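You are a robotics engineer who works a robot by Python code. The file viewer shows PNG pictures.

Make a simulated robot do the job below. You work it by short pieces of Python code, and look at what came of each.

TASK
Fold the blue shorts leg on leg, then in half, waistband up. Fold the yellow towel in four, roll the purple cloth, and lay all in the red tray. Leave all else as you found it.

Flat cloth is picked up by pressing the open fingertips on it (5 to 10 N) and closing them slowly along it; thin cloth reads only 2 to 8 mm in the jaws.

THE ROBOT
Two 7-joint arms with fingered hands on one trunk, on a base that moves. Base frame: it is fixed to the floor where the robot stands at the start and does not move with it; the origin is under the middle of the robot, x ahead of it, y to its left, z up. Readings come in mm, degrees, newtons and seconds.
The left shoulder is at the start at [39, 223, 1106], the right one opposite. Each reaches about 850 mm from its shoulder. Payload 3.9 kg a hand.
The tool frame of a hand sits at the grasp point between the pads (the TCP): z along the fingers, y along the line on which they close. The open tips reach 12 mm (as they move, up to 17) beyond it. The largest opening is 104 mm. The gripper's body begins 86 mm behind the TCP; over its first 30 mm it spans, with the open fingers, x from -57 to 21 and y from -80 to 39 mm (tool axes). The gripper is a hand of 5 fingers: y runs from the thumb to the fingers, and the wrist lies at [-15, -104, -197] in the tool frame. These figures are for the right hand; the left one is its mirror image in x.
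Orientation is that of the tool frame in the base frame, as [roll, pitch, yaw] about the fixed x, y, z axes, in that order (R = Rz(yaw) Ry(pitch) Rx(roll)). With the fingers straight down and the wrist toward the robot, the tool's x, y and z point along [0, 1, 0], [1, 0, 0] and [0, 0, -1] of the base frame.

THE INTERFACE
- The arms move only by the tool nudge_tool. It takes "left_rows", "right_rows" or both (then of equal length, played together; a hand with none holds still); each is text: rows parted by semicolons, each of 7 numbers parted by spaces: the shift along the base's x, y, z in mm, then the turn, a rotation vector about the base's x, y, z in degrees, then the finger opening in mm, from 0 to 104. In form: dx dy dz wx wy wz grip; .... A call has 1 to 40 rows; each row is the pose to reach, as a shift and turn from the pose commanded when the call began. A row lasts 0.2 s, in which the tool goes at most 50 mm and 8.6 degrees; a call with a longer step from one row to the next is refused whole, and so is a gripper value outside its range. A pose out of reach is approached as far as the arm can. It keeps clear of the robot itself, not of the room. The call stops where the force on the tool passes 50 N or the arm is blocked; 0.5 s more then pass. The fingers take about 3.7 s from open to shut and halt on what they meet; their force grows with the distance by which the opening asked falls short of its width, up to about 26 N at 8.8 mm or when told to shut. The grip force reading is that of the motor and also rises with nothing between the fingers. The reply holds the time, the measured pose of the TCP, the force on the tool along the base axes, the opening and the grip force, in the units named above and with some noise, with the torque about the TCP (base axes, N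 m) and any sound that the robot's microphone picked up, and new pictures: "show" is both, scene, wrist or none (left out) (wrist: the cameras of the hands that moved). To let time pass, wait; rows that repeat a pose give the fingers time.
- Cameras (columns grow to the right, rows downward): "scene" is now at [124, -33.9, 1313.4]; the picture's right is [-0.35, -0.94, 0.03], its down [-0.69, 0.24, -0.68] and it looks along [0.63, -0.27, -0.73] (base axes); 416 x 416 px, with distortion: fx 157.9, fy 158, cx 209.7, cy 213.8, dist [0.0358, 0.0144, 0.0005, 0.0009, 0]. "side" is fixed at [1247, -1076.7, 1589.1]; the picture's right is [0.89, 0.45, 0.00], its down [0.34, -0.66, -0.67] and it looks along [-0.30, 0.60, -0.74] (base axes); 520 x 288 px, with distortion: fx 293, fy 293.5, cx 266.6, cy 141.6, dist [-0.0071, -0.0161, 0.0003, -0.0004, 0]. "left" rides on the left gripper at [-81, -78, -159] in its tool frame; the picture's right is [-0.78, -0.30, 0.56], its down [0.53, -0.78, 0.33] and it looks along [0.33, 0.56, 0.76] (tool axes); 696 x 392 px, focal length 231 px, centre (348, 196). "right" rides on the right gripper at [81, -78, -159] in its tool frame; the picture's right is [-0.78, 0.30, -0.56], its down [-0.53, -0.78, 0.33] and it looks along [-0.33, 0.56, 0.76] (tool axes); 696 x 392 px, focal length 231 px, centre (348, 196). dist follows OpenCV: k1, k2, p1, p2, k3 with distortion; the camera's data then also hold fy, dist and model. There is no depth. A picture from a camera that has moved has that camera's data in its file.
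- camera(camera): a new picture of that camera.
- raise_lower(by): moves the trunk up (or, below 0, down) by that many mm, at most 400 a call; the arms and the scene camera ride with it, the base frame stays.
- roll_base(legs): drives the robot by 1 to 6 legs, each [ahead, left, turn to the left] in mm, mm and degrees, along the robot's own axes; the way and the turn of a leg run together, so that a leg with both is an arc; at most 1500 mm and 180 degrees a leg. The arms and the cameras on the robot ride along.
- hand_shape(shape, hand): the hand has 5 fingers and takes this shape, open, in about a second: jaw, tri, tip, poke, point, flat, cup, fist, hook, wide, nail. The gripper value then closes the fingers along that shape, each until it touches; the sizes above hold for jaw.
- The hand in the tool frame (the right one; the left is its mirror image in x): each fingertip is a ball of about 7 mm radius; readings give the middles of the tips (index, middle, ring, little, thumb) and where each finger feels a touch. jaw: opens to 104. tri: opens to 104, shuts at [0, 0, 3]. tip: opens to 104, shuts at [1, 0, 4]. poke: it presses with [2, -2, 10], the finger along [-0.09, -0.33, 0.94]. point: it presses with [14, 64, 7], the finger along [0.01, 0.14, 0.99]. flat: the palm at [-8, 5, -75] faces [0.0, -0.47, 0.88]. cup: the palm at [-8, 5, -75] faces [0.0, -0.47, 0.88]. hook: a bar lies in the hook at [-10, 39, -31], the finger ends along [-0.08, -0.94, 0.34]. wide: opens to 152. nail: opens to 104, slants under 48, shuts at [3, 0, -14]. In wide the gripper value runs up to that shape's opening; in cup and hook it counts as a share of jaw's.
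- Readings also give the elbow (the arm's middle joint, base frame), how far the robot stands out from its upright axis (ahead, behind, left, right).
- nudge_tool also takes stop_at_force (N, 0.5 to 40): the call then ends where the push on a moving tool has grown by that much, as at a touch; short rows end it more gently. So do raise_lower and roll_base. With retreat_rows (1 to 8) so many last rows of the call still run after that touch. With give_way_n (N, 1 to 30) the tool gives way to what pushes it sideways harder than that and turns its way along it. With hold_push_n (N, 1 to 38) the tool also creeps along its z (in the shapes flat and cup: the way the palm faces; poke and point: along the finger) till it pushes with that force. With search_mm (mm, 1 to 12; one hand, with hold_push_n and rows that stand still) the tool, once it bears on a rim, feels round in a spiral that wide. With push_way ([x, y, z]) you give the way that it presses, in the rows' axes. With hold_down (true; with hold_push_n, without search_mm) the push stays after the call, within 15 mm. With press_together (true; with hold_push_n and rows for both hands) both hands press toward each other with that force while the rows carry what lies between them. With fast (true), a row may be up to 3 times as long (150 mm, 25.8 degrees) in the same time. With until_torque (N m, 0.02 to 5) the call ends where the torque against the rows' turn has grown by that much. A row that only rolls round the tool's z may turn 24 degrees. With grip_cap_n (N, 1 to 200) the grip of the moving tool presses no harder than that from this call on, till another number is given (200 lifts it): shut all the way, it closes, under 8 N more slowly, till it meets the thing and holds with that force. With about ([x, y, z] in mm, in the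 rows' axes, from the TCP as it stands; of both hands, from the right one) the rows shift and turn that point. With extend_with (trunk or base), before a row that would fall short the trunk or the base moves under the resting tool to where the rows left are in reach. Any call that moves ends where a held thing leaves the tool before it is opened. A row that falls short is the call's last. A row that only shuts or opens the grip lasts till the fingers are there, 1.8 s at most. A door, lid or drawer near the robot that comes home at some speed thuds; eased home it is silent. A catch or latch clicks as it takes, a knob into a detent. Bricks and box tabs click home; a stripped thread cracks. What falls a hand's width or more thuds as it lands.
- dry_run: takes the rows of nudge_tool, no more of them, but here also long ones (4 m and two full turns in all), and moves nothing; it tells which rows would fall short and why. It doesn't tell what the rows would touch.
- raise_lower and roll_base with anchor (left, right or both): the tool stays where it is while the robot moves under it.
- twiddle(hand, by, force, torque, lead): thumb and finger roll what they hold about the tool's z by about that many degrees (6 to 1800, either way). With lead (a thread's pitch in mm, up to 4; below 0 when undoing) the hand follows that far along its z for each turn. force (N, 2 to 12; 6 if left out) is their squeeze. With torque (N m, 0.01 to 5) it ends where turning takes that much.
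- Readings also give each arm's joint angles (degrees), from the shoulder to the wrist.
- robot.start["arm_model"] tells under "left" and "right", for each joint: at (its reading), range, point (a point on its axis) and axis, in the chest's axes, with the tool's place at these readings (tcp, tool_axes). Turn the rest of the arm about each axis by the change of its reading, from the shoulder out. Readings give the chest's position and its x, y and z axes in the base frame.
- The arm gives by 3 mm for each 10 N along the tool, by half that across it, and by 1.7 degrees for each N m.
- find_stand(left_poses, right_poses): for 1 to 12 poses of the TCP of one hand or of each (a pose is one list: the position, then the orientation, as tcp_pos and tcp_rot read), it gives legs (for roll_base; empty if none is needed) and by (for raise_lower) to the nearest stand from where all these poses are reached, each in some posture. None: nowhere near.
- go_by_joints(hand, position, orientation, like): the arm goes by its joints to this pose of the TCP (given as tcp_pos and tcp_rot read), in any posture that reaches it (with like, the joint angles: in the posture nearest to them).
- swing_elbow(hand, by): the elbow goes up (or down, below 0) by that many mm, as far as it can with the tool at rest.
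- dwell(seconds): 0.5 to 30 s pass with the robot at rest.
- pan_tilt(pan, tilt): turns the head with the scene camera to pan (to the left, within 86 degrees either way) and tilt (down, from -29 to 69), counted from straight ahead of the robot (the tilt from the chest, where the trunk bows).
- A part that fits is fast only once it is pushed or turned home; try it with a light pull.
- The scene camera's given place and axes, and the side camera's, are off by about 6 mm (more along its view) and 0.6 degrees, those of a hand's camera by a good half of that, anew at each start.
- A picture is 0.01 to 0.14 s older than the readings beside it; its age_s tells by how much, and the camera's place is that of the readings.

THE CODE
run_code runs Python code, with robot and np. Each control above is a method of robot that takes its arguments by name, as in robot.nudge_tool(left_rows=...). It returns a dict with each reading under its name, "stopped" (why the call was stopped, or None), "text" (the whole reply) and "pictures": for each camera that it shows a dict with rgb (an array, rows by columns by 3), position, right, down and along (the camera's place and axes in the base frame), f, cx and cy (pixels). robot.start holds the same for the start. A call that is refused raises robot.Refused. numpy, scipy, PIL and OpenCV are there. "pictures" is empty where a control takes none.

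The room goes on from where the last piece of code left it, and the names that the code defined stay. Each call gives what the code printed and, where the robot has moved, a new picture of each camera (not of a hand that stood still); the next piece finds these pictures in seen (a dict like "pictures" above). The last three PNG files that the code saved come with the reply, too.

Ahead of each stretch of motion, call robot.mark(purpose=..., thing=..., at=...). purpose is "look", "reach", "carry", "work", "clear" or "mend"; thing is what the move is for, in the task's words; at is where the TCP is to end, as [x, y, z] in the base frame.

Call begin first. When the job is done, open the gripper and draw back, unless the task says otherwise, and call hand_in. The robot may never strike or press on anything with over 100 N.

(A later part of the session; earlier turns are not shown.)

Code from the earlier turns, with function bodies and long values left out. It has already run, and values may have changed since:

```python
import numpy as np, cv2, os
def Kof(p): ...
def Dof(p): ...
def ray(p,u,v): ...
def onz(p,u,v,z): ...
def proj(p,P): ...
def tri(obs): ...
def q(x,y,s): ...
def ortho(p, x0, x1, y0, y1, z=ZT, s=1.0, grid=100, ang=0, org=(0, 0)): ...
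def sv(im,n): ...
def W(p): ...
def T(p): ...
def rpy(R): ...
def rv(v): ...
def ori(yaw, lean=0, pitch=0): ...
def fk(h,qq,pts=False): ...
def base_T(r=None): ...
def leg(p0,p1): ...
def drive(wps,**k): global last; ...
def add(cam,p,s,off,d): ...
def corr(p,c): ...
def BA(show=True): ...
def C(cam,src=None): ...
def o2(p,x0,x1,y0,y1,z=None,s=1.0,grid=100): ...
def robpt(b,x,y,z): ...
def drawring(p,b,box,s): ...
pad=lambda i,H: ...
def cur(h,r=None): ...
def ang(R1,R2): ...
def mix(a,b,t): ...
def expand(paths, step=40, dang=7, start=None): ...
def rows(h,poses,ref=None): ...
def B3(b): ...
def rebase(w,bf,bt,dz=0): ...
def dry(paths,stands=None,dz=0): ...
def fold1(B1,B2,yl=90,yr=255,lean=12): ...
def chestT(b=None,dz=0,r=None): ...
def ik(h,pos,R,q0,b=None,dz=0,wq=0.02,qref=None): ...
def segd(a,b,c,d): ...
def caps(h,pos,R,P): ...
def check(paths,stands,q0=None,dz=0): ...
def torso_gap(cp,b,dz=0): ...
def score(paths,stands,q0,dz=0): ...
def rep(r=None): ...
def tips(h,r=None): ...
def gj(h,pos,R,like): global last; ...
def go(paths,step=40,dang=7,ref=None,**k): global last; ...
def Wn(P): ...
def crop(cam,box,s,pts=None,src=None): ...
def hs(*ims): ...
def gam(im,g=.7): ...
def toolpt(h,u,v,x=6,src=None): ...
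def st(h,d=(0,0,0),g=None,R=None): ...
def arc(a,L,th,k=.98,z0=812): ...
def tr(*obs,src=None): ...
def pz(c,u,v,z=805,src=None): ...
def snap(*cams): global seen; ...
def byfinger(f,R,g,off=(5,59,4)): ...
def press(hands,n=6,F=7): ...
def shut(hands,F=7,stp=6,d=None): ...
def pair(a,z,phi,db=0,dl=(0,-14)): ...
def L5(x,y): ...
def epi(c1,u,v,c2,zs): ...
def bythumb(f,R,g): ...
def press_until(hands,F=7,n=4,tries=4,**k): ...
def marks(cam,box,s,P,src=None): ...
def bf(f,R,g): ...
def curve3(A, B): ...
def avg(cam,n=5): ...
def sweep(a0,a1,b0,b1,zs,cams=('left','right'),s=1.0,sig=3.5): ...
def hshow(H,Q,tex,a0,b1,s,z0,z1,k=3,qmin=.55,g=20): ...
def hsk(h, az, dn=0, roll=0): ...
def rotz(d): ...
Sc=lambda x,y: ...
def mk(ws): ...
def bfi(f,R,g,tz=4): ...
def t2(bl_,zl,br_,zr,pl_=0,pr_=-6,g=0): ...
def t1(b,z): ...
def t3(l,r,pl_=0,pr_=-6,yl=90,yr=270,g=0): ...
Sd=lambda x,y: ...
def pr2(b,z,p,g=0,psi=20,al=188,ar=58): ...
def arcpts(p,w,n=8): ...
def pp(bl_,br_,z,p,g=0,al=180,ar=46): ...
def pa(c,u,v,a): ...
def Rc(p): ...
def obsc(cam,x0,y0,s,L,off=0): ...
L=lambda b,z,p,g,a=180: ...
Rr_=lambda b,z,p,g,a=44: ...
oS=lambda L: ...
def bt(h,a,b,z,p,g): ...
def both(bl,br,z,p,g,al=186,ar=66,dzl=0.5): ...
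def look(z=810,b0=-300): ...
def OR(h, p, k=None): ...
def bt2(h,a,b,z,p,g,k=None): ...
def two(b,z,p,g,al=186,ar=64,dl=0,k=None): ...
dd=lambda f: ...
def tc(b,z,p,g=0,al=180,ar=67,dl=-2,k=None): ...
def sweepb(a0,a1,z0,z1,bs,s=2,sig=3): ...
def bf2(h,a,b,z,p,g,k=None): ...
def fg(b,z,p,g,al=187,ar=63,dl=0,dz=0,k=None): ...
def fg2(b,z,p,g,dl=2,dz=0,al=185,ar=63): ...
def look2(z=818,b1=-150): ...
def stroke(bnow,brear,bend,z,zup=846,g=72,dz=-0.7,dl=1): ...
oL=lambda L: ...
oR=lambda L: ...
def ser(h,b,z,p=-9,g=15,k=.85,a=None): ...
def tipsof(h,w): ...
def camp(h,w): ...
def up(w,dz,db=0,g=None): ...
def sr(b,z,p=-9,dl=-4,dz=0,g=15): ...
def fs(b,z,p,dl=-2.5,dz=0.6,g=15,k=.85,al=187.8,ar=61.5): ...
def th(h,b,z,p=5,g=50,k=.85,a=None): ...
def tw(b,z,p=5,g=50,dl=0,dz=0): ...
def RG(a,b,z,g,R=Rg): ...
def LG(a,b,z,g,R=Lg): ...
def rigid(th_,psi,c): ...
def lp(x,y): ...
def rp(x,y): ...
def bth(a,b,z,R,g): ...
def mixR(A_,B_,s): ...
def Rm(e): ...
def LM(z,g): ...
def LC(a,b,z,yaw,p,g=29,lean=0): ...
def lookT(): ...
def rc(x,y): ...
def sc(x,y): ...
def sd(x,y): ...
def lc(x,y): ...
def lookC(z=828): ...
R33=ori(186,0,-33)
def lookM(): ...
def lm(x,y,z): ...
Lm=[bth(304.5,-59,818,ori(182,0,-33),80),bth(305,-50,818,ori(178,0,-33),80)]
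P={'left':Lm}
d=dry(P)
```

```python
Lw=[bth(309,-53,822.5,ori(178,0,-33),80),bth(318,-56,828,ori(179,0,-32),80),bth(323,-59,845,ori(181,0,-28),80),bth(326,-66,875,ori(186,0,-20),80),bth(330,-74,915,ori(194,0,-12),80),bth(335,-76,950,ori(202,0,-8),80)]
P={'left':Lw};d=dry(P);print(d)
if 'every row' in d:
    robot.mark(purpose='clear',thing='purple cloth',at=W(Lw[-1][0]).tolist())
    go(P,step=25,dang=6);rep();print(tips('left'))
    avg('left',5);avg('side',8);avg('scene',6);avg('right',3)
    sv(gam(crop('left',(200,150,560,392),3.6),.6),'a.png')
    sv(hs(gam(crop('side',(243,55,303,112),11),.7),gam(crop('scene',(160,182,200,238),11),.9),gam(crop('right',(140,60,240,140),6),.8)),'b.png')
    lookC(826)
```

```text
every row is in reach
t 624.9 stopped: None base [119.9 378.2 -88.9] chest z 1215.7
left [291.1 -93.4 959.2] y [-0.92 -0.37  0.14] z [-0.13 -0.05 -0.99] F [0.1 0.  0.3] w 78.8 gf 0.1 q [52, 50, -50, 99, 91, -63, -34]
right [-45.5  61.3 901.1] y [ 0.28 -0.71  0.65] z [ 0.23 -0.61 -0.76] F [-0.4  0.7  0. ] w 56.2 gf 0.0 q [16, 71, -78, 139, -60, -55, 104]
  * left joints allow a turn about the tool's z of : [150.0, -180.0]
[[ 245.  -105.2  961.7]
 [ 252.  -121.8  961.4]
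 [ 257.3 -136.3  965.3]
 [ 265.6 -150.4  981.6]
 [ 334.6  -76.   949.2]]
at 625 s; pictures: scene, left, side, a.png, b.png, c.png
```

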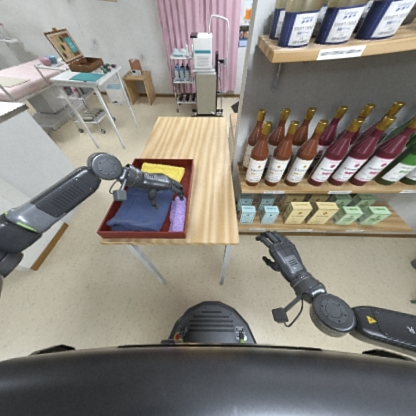

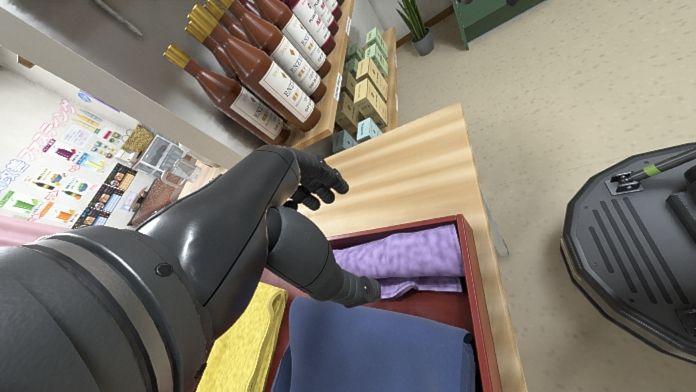

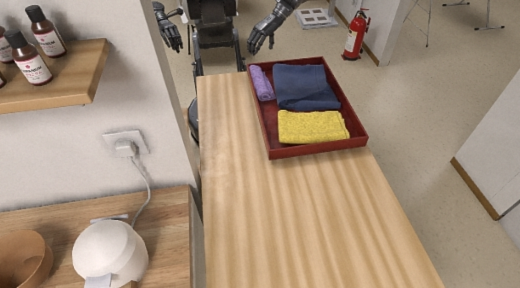

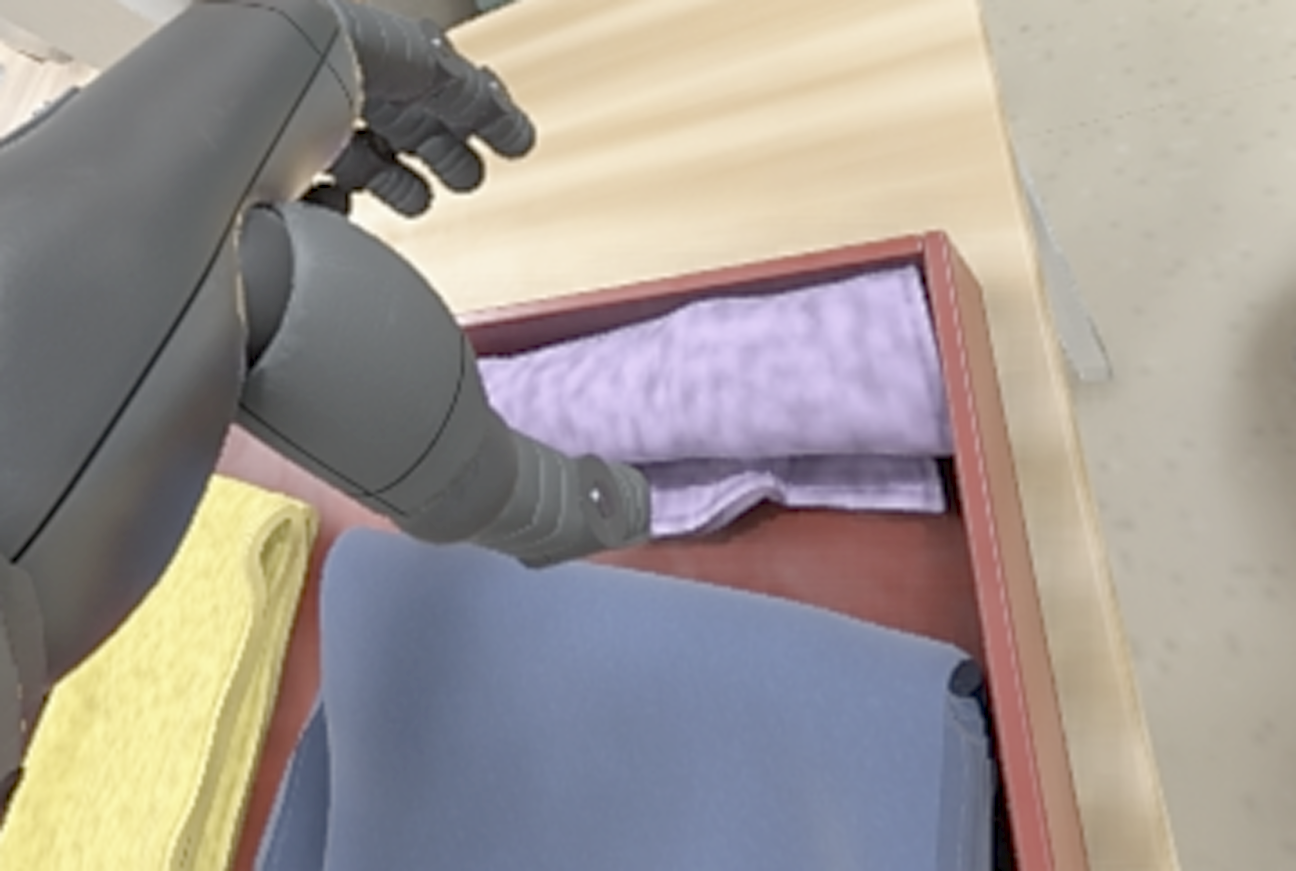

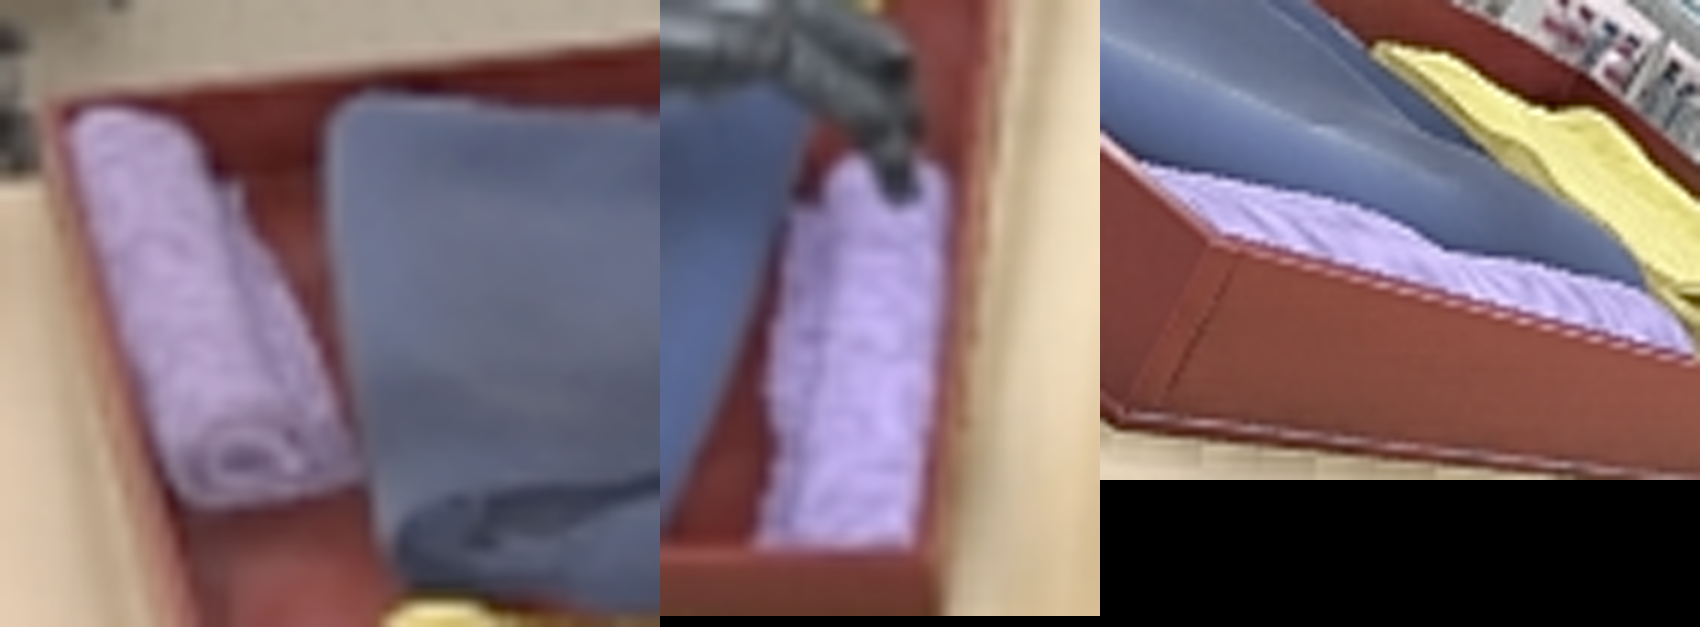

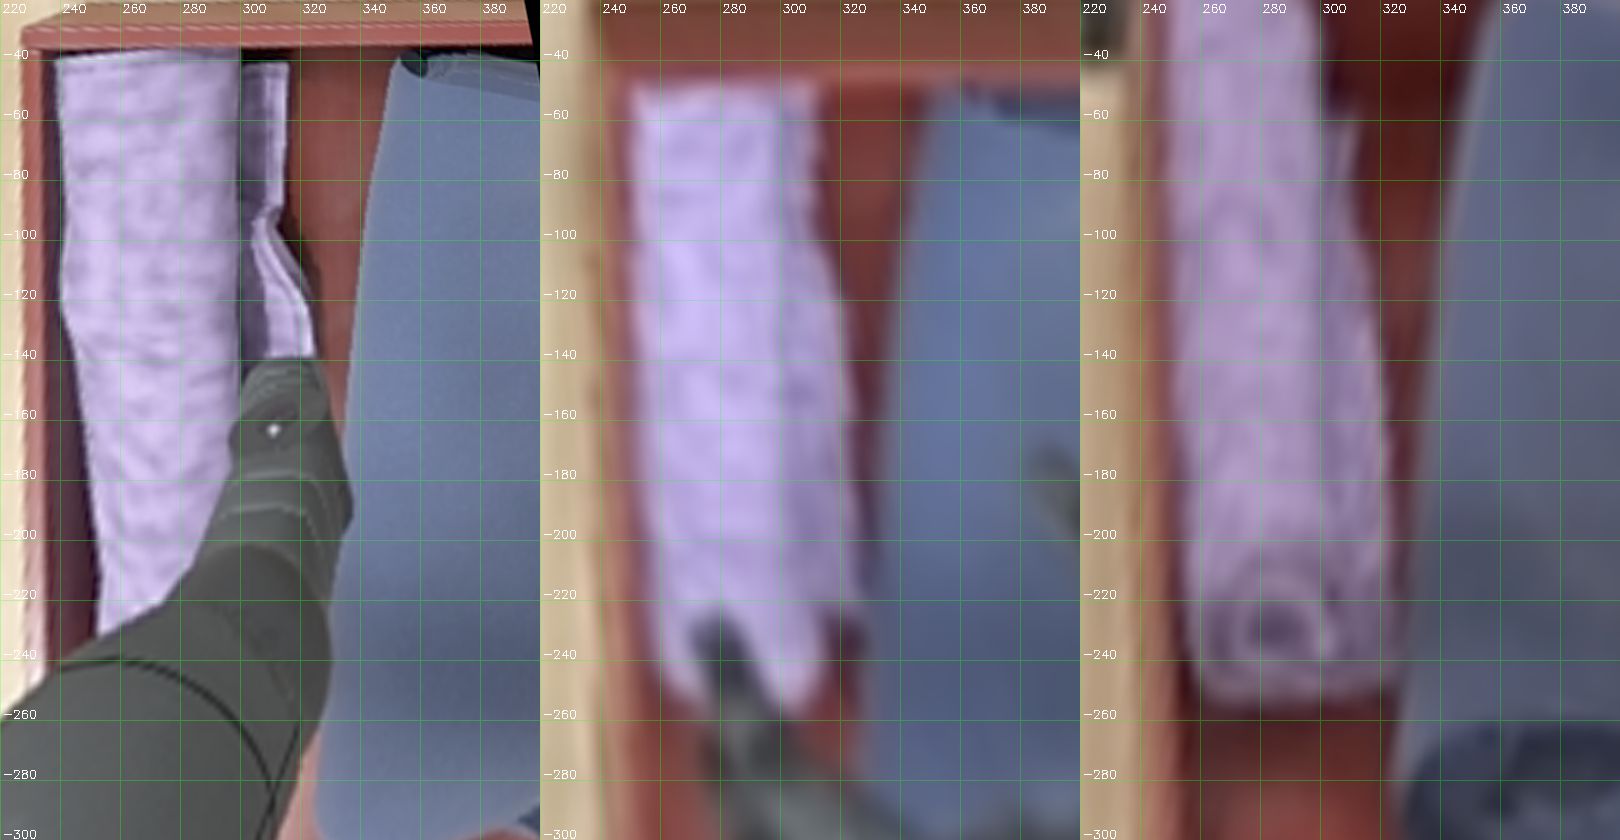

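```python
def bfm(a,b,z,R,g=80): return (np.array([a,b,z],float)-R@np.array([11,g/2+7,4.3]),R,g)
Rs=ori(182,-4,8)
Lw=[bfm(256,-140,920,ori(194,-2,-1)),bfm(259,-160,880,ori(186,-3,6)),bfm(260,-168,860,Rs),bfm(261,-168,849,Rs)]
Ls=[bfm(269,-168,849.5,Rs),bfm(278,-168,850,Rs),bfm(287,-168,850,Rs)]
for w in Lw+Ls: print(w[0].round(),tipsof('left',w).tolist())
print(dry({'left':Lw+Ls+[bfm(315,-168,850,Rs),bfm(315,-168,838,Rs)]}))
P={'left':Lw};d=dry({'left':Lw+Ls});print(d)
def lookR():
    avg('left',5);avg('side',8);avg('scene',6)
    sv(gam(crop('left',(200,110,560,392),3.2),.6),'a.png')
    sv(hs(gam(crop('side',(243,55,303,112),11),.7),gam(crop('scene',(160,182,200,238),11),.9)),'b.png')
    lookC(826)
if 'every row' in d:
    robot.mark(purpose='reach',thing='purple cloth',at=W(Lw[-1][0]).tolist())
    go(P,step=30,dang=6)
    robot.mark(purpose='work',thing='purple cloth',at=W(bfm(312,-168,850,Rs)[0]).tolist())
    go({'left':Ls});rep();print(tips('left'));lookR()
```

```text
[ 299. -118.  924.] [[251.9, -123.5, 921.1], [256.0, -140.0, 920.0], [259.1, -156.2, 923.7], [262.0, -171.1, 936.2], [345.0, -106.5, 919.8]]
[ 304. -145.  890.] [[257.2, -143.1, 881.4], [259.0, -160.0, 880.0], [259.3, -176.6, 883.3], [258.6, -192.1, 895.4], [351.3, -139.8, 891.5]]
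[ 306. -156.  872.] [[259.3, -151.1, 861.7], [260.0, -168.0, 860.0], [259.0, -184.6, 863.0], [256.7, -200.2, 874.6], [353.0, -154.8, 875.0]]
[ 307. -156.  861.] [[260.3, -151.1, 850.7], [261.0, -168.0, 849.0], [260.0, -184.6, 852.0], [257.7, -200.2, 863.6], [354.0, -154.8, 864.0]]
[ 315. -156.  861.] [[268.3, -151.1, 851.2], [269.0, -168.0, 849.5], [268.0, -184.6, 852.5], [265.7, -200.2, 864.1], [362.0, -154.8, 864.5]]
[ 324. -156.  862.] [[277.3, -151.1, 851.7], [278.0, -168.0, 850.0], [277.0, -184.6, 853.0], [274.7, -200.2, 864.6], [371.0, -154.8, 865.0]]
[ 333. -156.  862.] [[286.3, -151.1, 851.7], [287.0, -168.0, 850.0], [286.0, -184.6, 853.0], [283.7, -200.2, 864.6], [380.0, -154.8, 865.0]]
every row is in reach
every row is in reach
t 627.6 stopped: None base [119.9 378.2 -88.9] chest z 1215.7
left [ 332.  -155.9  861.4] y [-0.99 -0.03 -0.13] z [ 0.13  0.08 -0.99] F [0.1 0.1 0.2] w 78.8 gf 0.0 q [62, 30, -59, 57, 90, -82, -69]
right [-45.7  60.2 900.5] y [ 0.28 -0.71  0.65] z [ 0.23 -0.61 -0.76] F [-0.3  0.6  0.2] w 56.2 gf 0.1 q [16, 71, -78, 139, -60, -55, 104]
  * left joints allow a turn about the tool's z of : [30.0, -210.0]
[[ 285.6 -150.5  851.4]
 [ 286.7 -168.5  849.9]
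 [ 285.8 -184.2  852.3]
 [ 284.3 -201.7  867.4]
 [ 379.7 -154.4  864.5]]
at 628 s; pictures: scene, left, side, a.png, b.png, c.png
```

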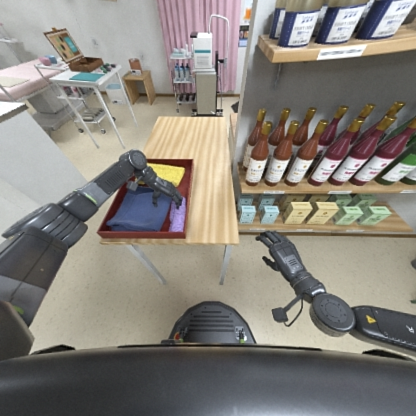

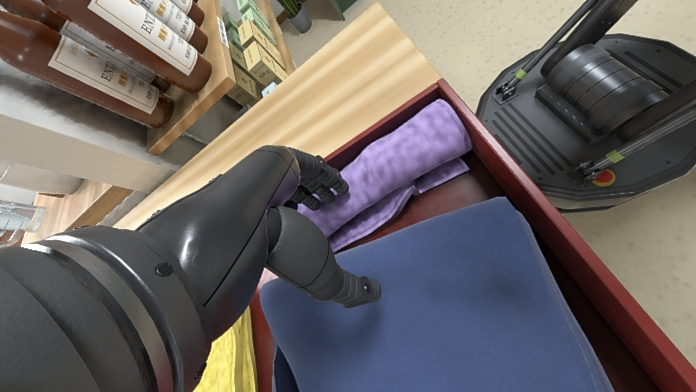

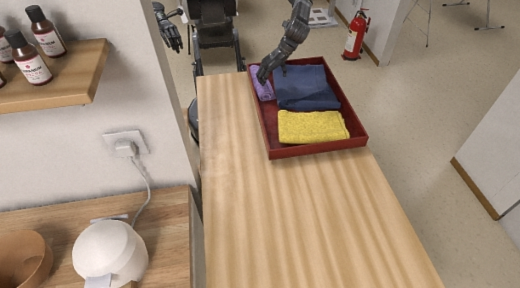

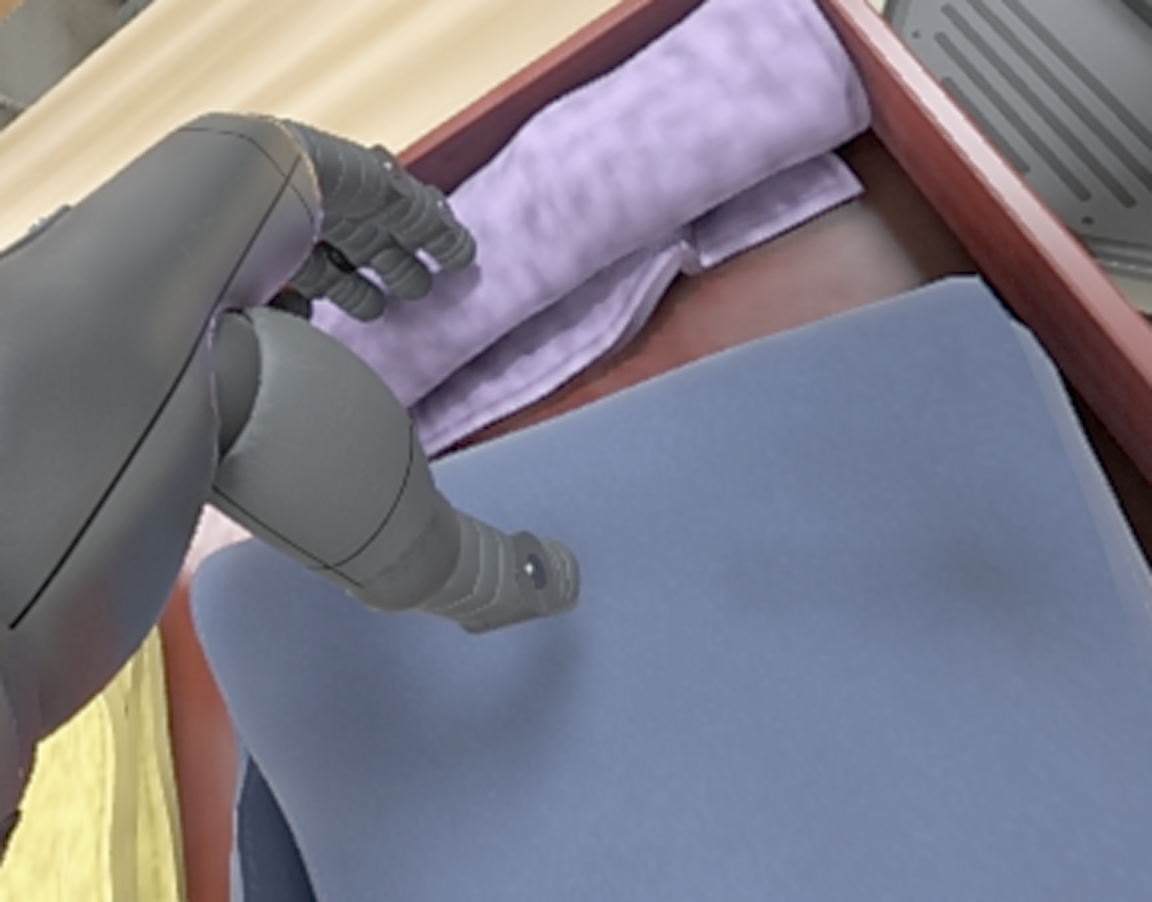

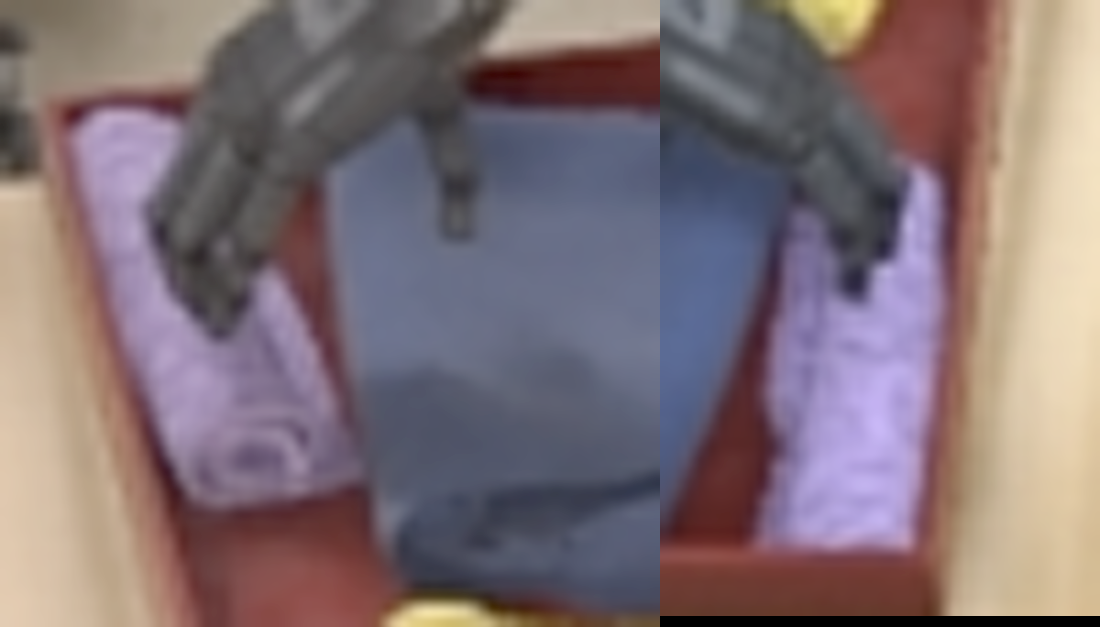

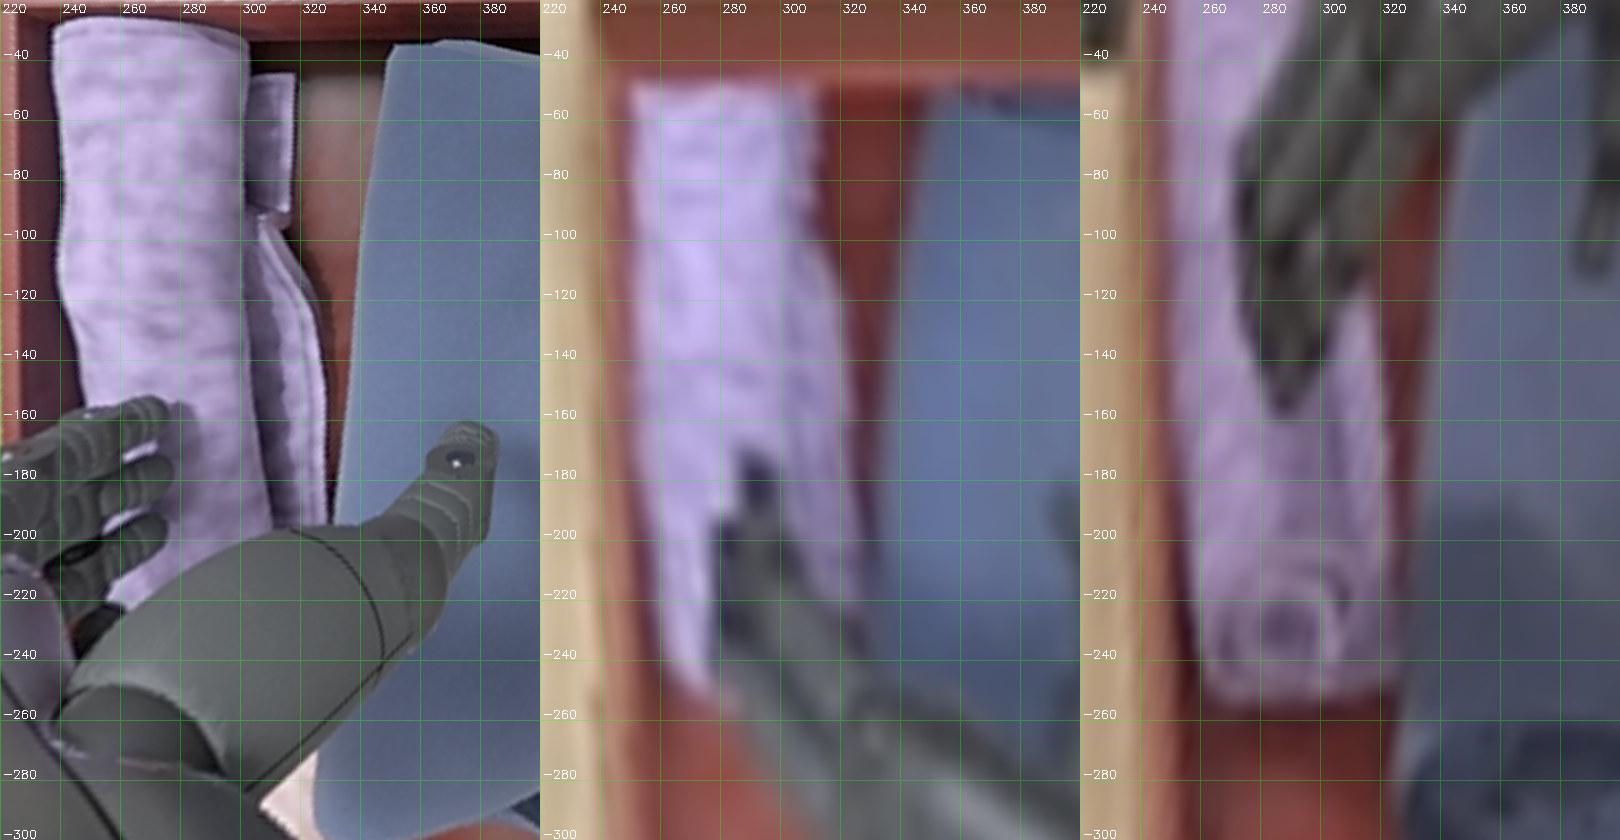

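```python
avg('left',3)
def l3(x,y,z): return pz('left',200+x/3.2-.5,110+y/3.2-.5,z)
print('edge',[l3(x,y,811).tolist() for x,y in [(440,447),(520,408),(600,358),(863,190)]])
pl,Rl=cur('left')
def Y(p): return ori(189,0,p)
Lw=[(pl+[0,0,13],Rl,80),bth(366,-163,885,ori(185,-2,2),85),bth(342,-174,880,ori(188,0,-4),90),bth(323,-178,868,Y(-9),92),bth(320,-178,845,Y(-10),92),bth(320,-178,826,Y(-10),92),bth(319.5,-178,818,Y(-10),92)]
Ld=[bth(314,-178,818,Y(-15),92),bth(308,-178,818,Y(-21),92),bth(302,-178,818,Y(-27),92)]
for w in Lw+Ld: print(w[0].round(),tipsof('left',w)[[0,1,3,4]].tolist())
d=dry({'left':Lw+Ld});print(d)
```

```text
edge [[323.5, -196.5, 811.0], [324.1, -164.2, 811.0], [321.5, -132.7, 811.0], [312.9, -41.7, 811.0]]
[ 332. -156.  874.] [[285.7, -151.1, 864.8], [286.5, -168.0, 863.1], [283.5, -200.3, 877.6], [379.5, -154.1, 877.6]]
[ 316. -167.  886.] [[266.4, -165.5, 881.1], [267.9, -182.5, 880.0], [268.1, -214.1, 896.2], [366.0, -163.0, 885.0]]
[ 290. -181.  887.] [[237.9, -182.6, 886.7], [240.2, -199.4, 886.2], [243.8, -230.2, 903.6], [342.0, -174.0, 880.0]]
[ 271. -186.  880.] [[218.1, -188.5, 884.1], [220.7, -205.3, 883.6], [226.2, -235.9, 901.0], [323.0, -178.0, 868.0]]
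[ 269. -186.  857.] [[215.4, -188.5, 862.9], [217.9, -205.3, 862.4], [223.8, -235.8, 879.8], [320.0, -178.0, 845.0]]
[ 269. -186.  838.] [[215.4, -188.5, 843.9], [217.9, -205.3, 843.4], [223.8, -235.8, 860.8], [320.0, -178.0, 826.0]]
[ 268. -186.  830.] [[214.9, -188.5, 835.9], [217.4, -205.3, 835.4], [223.3, -235.8, 852.8], [319.5, -178.0, 818.0]]
[ 264. -186.  835.] [[211.3, -188.2, 845.0], [213.8, -205.0, 844.5], [221.2, -235.2, 861.7], [314.0, -178.0, 818.0]]
[ 260. -186.  840.] [[208.6, -187.7, 855.6], [211.1, -204.5, 855.1], [220.3, -234.4, 872.0], [308.0, -178.0, 818.0]]
[ 256. -185.  845.] [[207.1, -187.0, 865.8], [209.5, -203.8, 865.4], [220.4, -233.5, 881.7], [302.0, -178.0, 818.0]]
every row is in reach
at 628 s; pictures: scene, side
```

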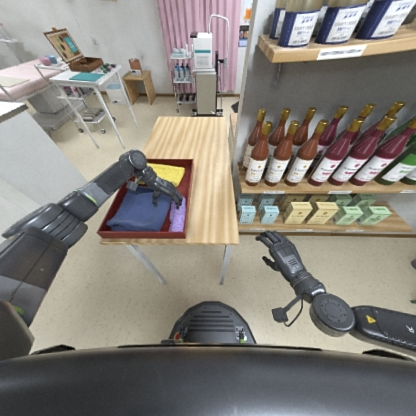

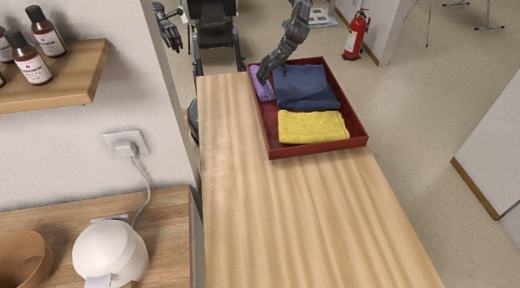

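```python
robot.mark(purpose='reach',thing='purple cloth',at=W(Lw[-1][0]).tolist())
go({'left':Lw},step=25,dang=6);rep()
robot.mark(purpose='work',thing='purple cloth',at=W(Ld[-1][0]).tolist())
go({'left':Ld},step=6,dang=3.5);rep();print(tips('left'));lookR()
```

```text
t 629.8 stopped: None base [119.9 378.2 -88.9] chest z 1214.6
left [ 267.7 -186.5  830.4] y [-0.97 -0.16  0.17] z [-0.16 -0.03 -0.99] F [0.3 0.1 0.7] w 90.3 gf 0.0 q [56, 24, -52, 50, 98, -68, -77]
right [-45.8  60.1 900.6] y [ 0.27 -0.71  0.65] z [ 0.23 -0.61 -0.76] F [-0.3  0.7  0.2] w 56.2 gf 0.1 q [16, 71, -78, 139, -60, -55, 103]
  * left joints allow a turn about the tool's z of : [20.0, -200.0]
t 631.5 stopped: None base [119.9 378.2 -88.9] chest z 1214.6
left [ 256.9 -184.9  845.1] y [-0.88 -0.13  0.46] z [-0.45 -0.07 -0.89] F [ 0.2 -0.1  0.8] w 90.3 gf 0.0 q [51, 23, -41, 44, 110, -72, -90]
right [-45.7  60.2 900.6] y [ 0.27 -0.71  0.65] z [ 0.23 -0.61 -0.76] F [-0.2  0.8  0.2] w 56.2 gf 0.1 q [16, 71, -78, 139, -60, -55, 103]
  * left joints allow a turn about the tool's z of : [20.0, -50.0]
[[ 207.6 -186.7  865.4]
 [ 210.1 -203.   865.4]
 [ 214.7 -219.   868.3]
 [ 224.1 -232.8  884.3]
 [ 302.6 -177.3  817.4]]
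at 632 s; pictures: scene, left, side, a.png, b.png, c.png
```

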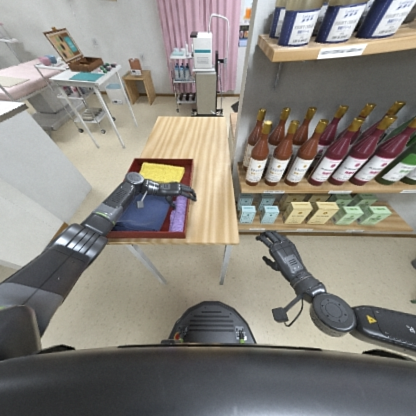

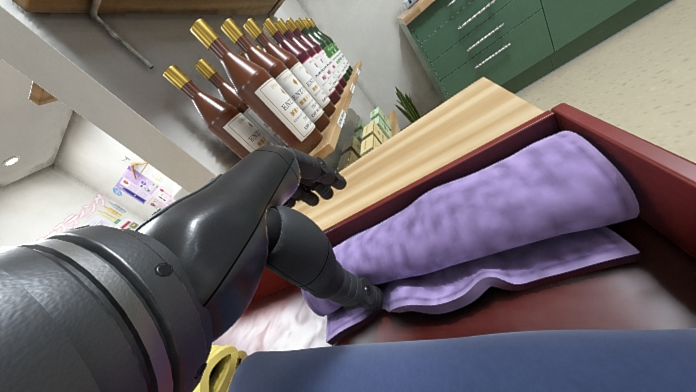

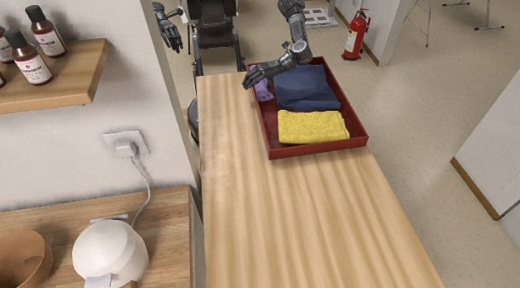

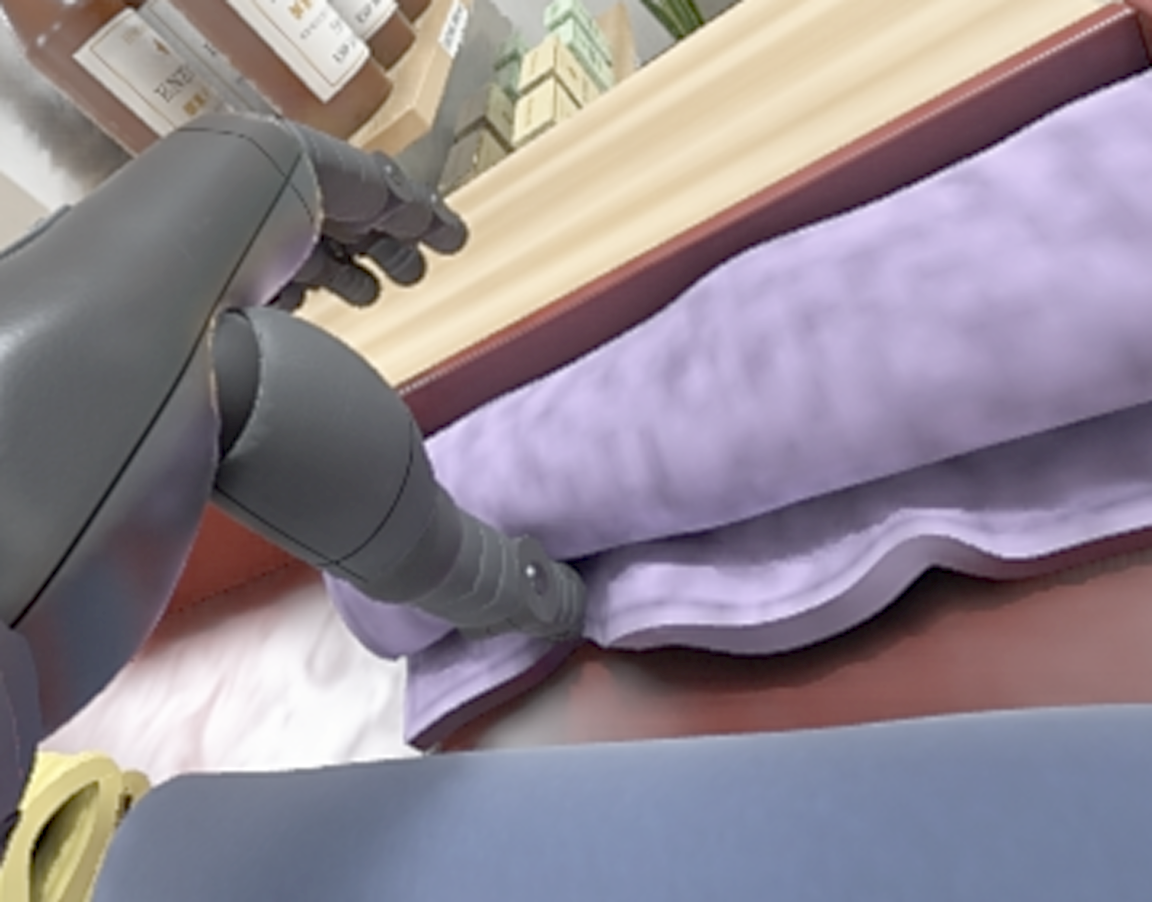

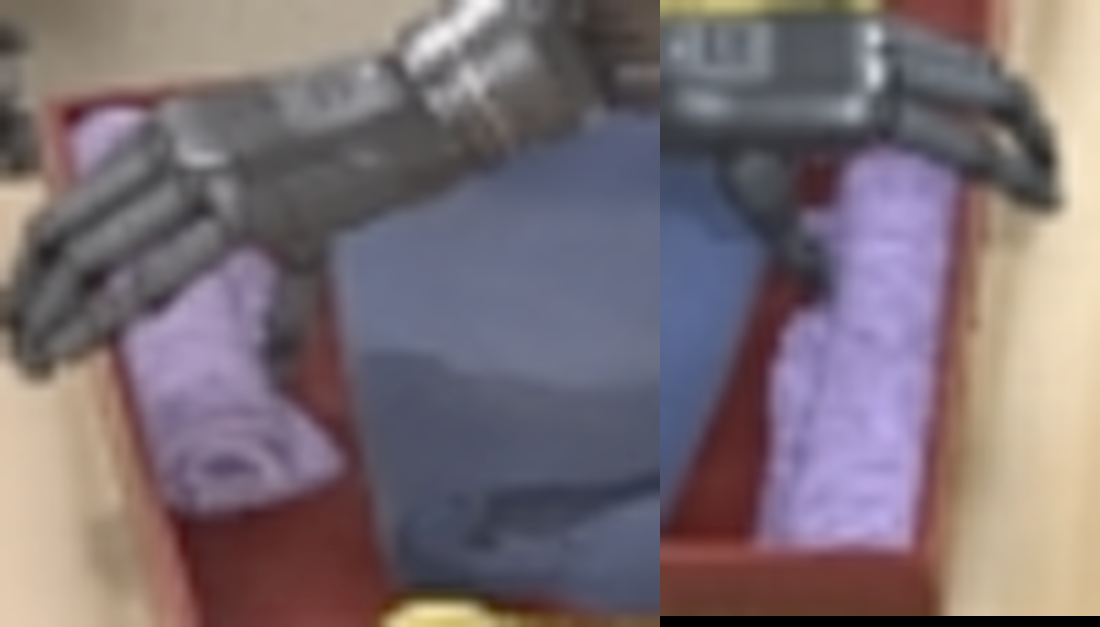

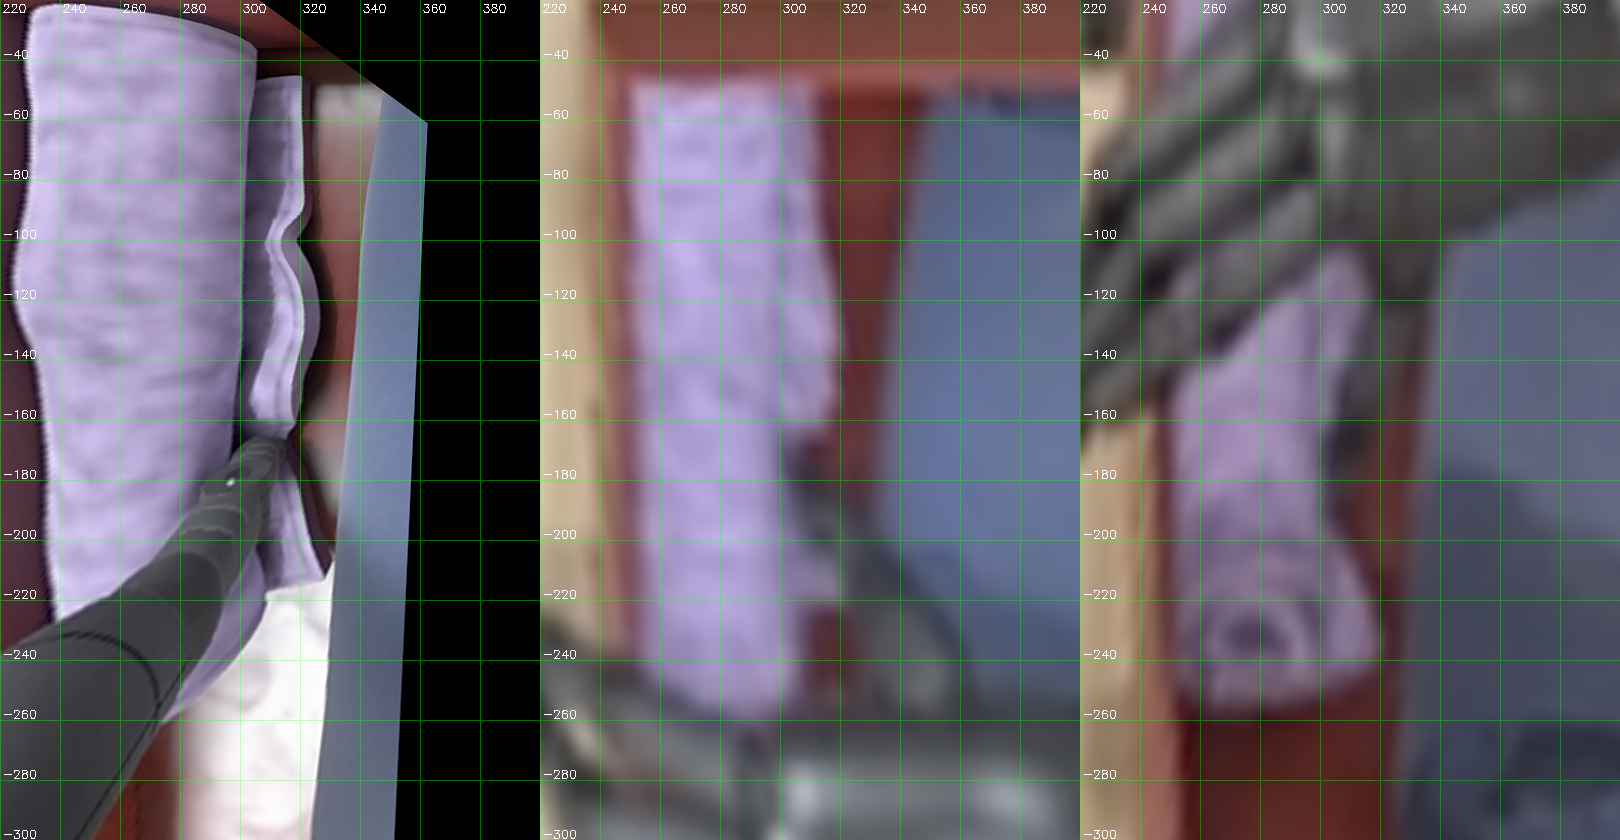

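```python
Ld=[bth(301,-184,818,Y(-27),92),bth(300,-190,818,Y(-27),92),bth(299.5,-195,818,Y(-27),92)]
d=dry({'left':Ld});print(d)
if 'every row' in d:
    robot.mark(purpose='work',thing='purple cloth',at=W(Ld[-1][0]).tolist())
    go({'left':Ld});rep();print(tips('left'));lookR()
    sv(gam(crop('left',(270,90,690,380),3),.6),'a.png')
```

```text
every row is in reach
t 632.6 stopped: None base [119.9 378.2 -88.9] chest z 1214.6
left [ 253.3 -202.2  845.7] y [-0.88 -0.13  0.46] z [-0.45 -0.07 -0.89] F [-0.   0.3  0.7] w 92.5 gf 0.1 q [55, 19, -41, 35, 109, -74, -94]
right [-45.9  60.2 900.5] y [ 0.27 -0.71  0.65] z [ 0.23 -0.61 -0.76] F [-0.4  0.8  0.2] w 56.2 gf 0.0 q [16, 71, -78, 139, -60, -55, 103]
  * left joints allow a turn about the tool's z of : [10.0, -50.0]
[[ 203.9 -204.   866. ]
 [ 206.4 -220.3  866. ]
 [ 211.  -236.3  868.9]
 [ 220.4 -250.2  884.9]
 [ 298.9 -194.7  818. ]]
at 633 s; pictures: scene, left, side, b.png, c.png, a.png
```

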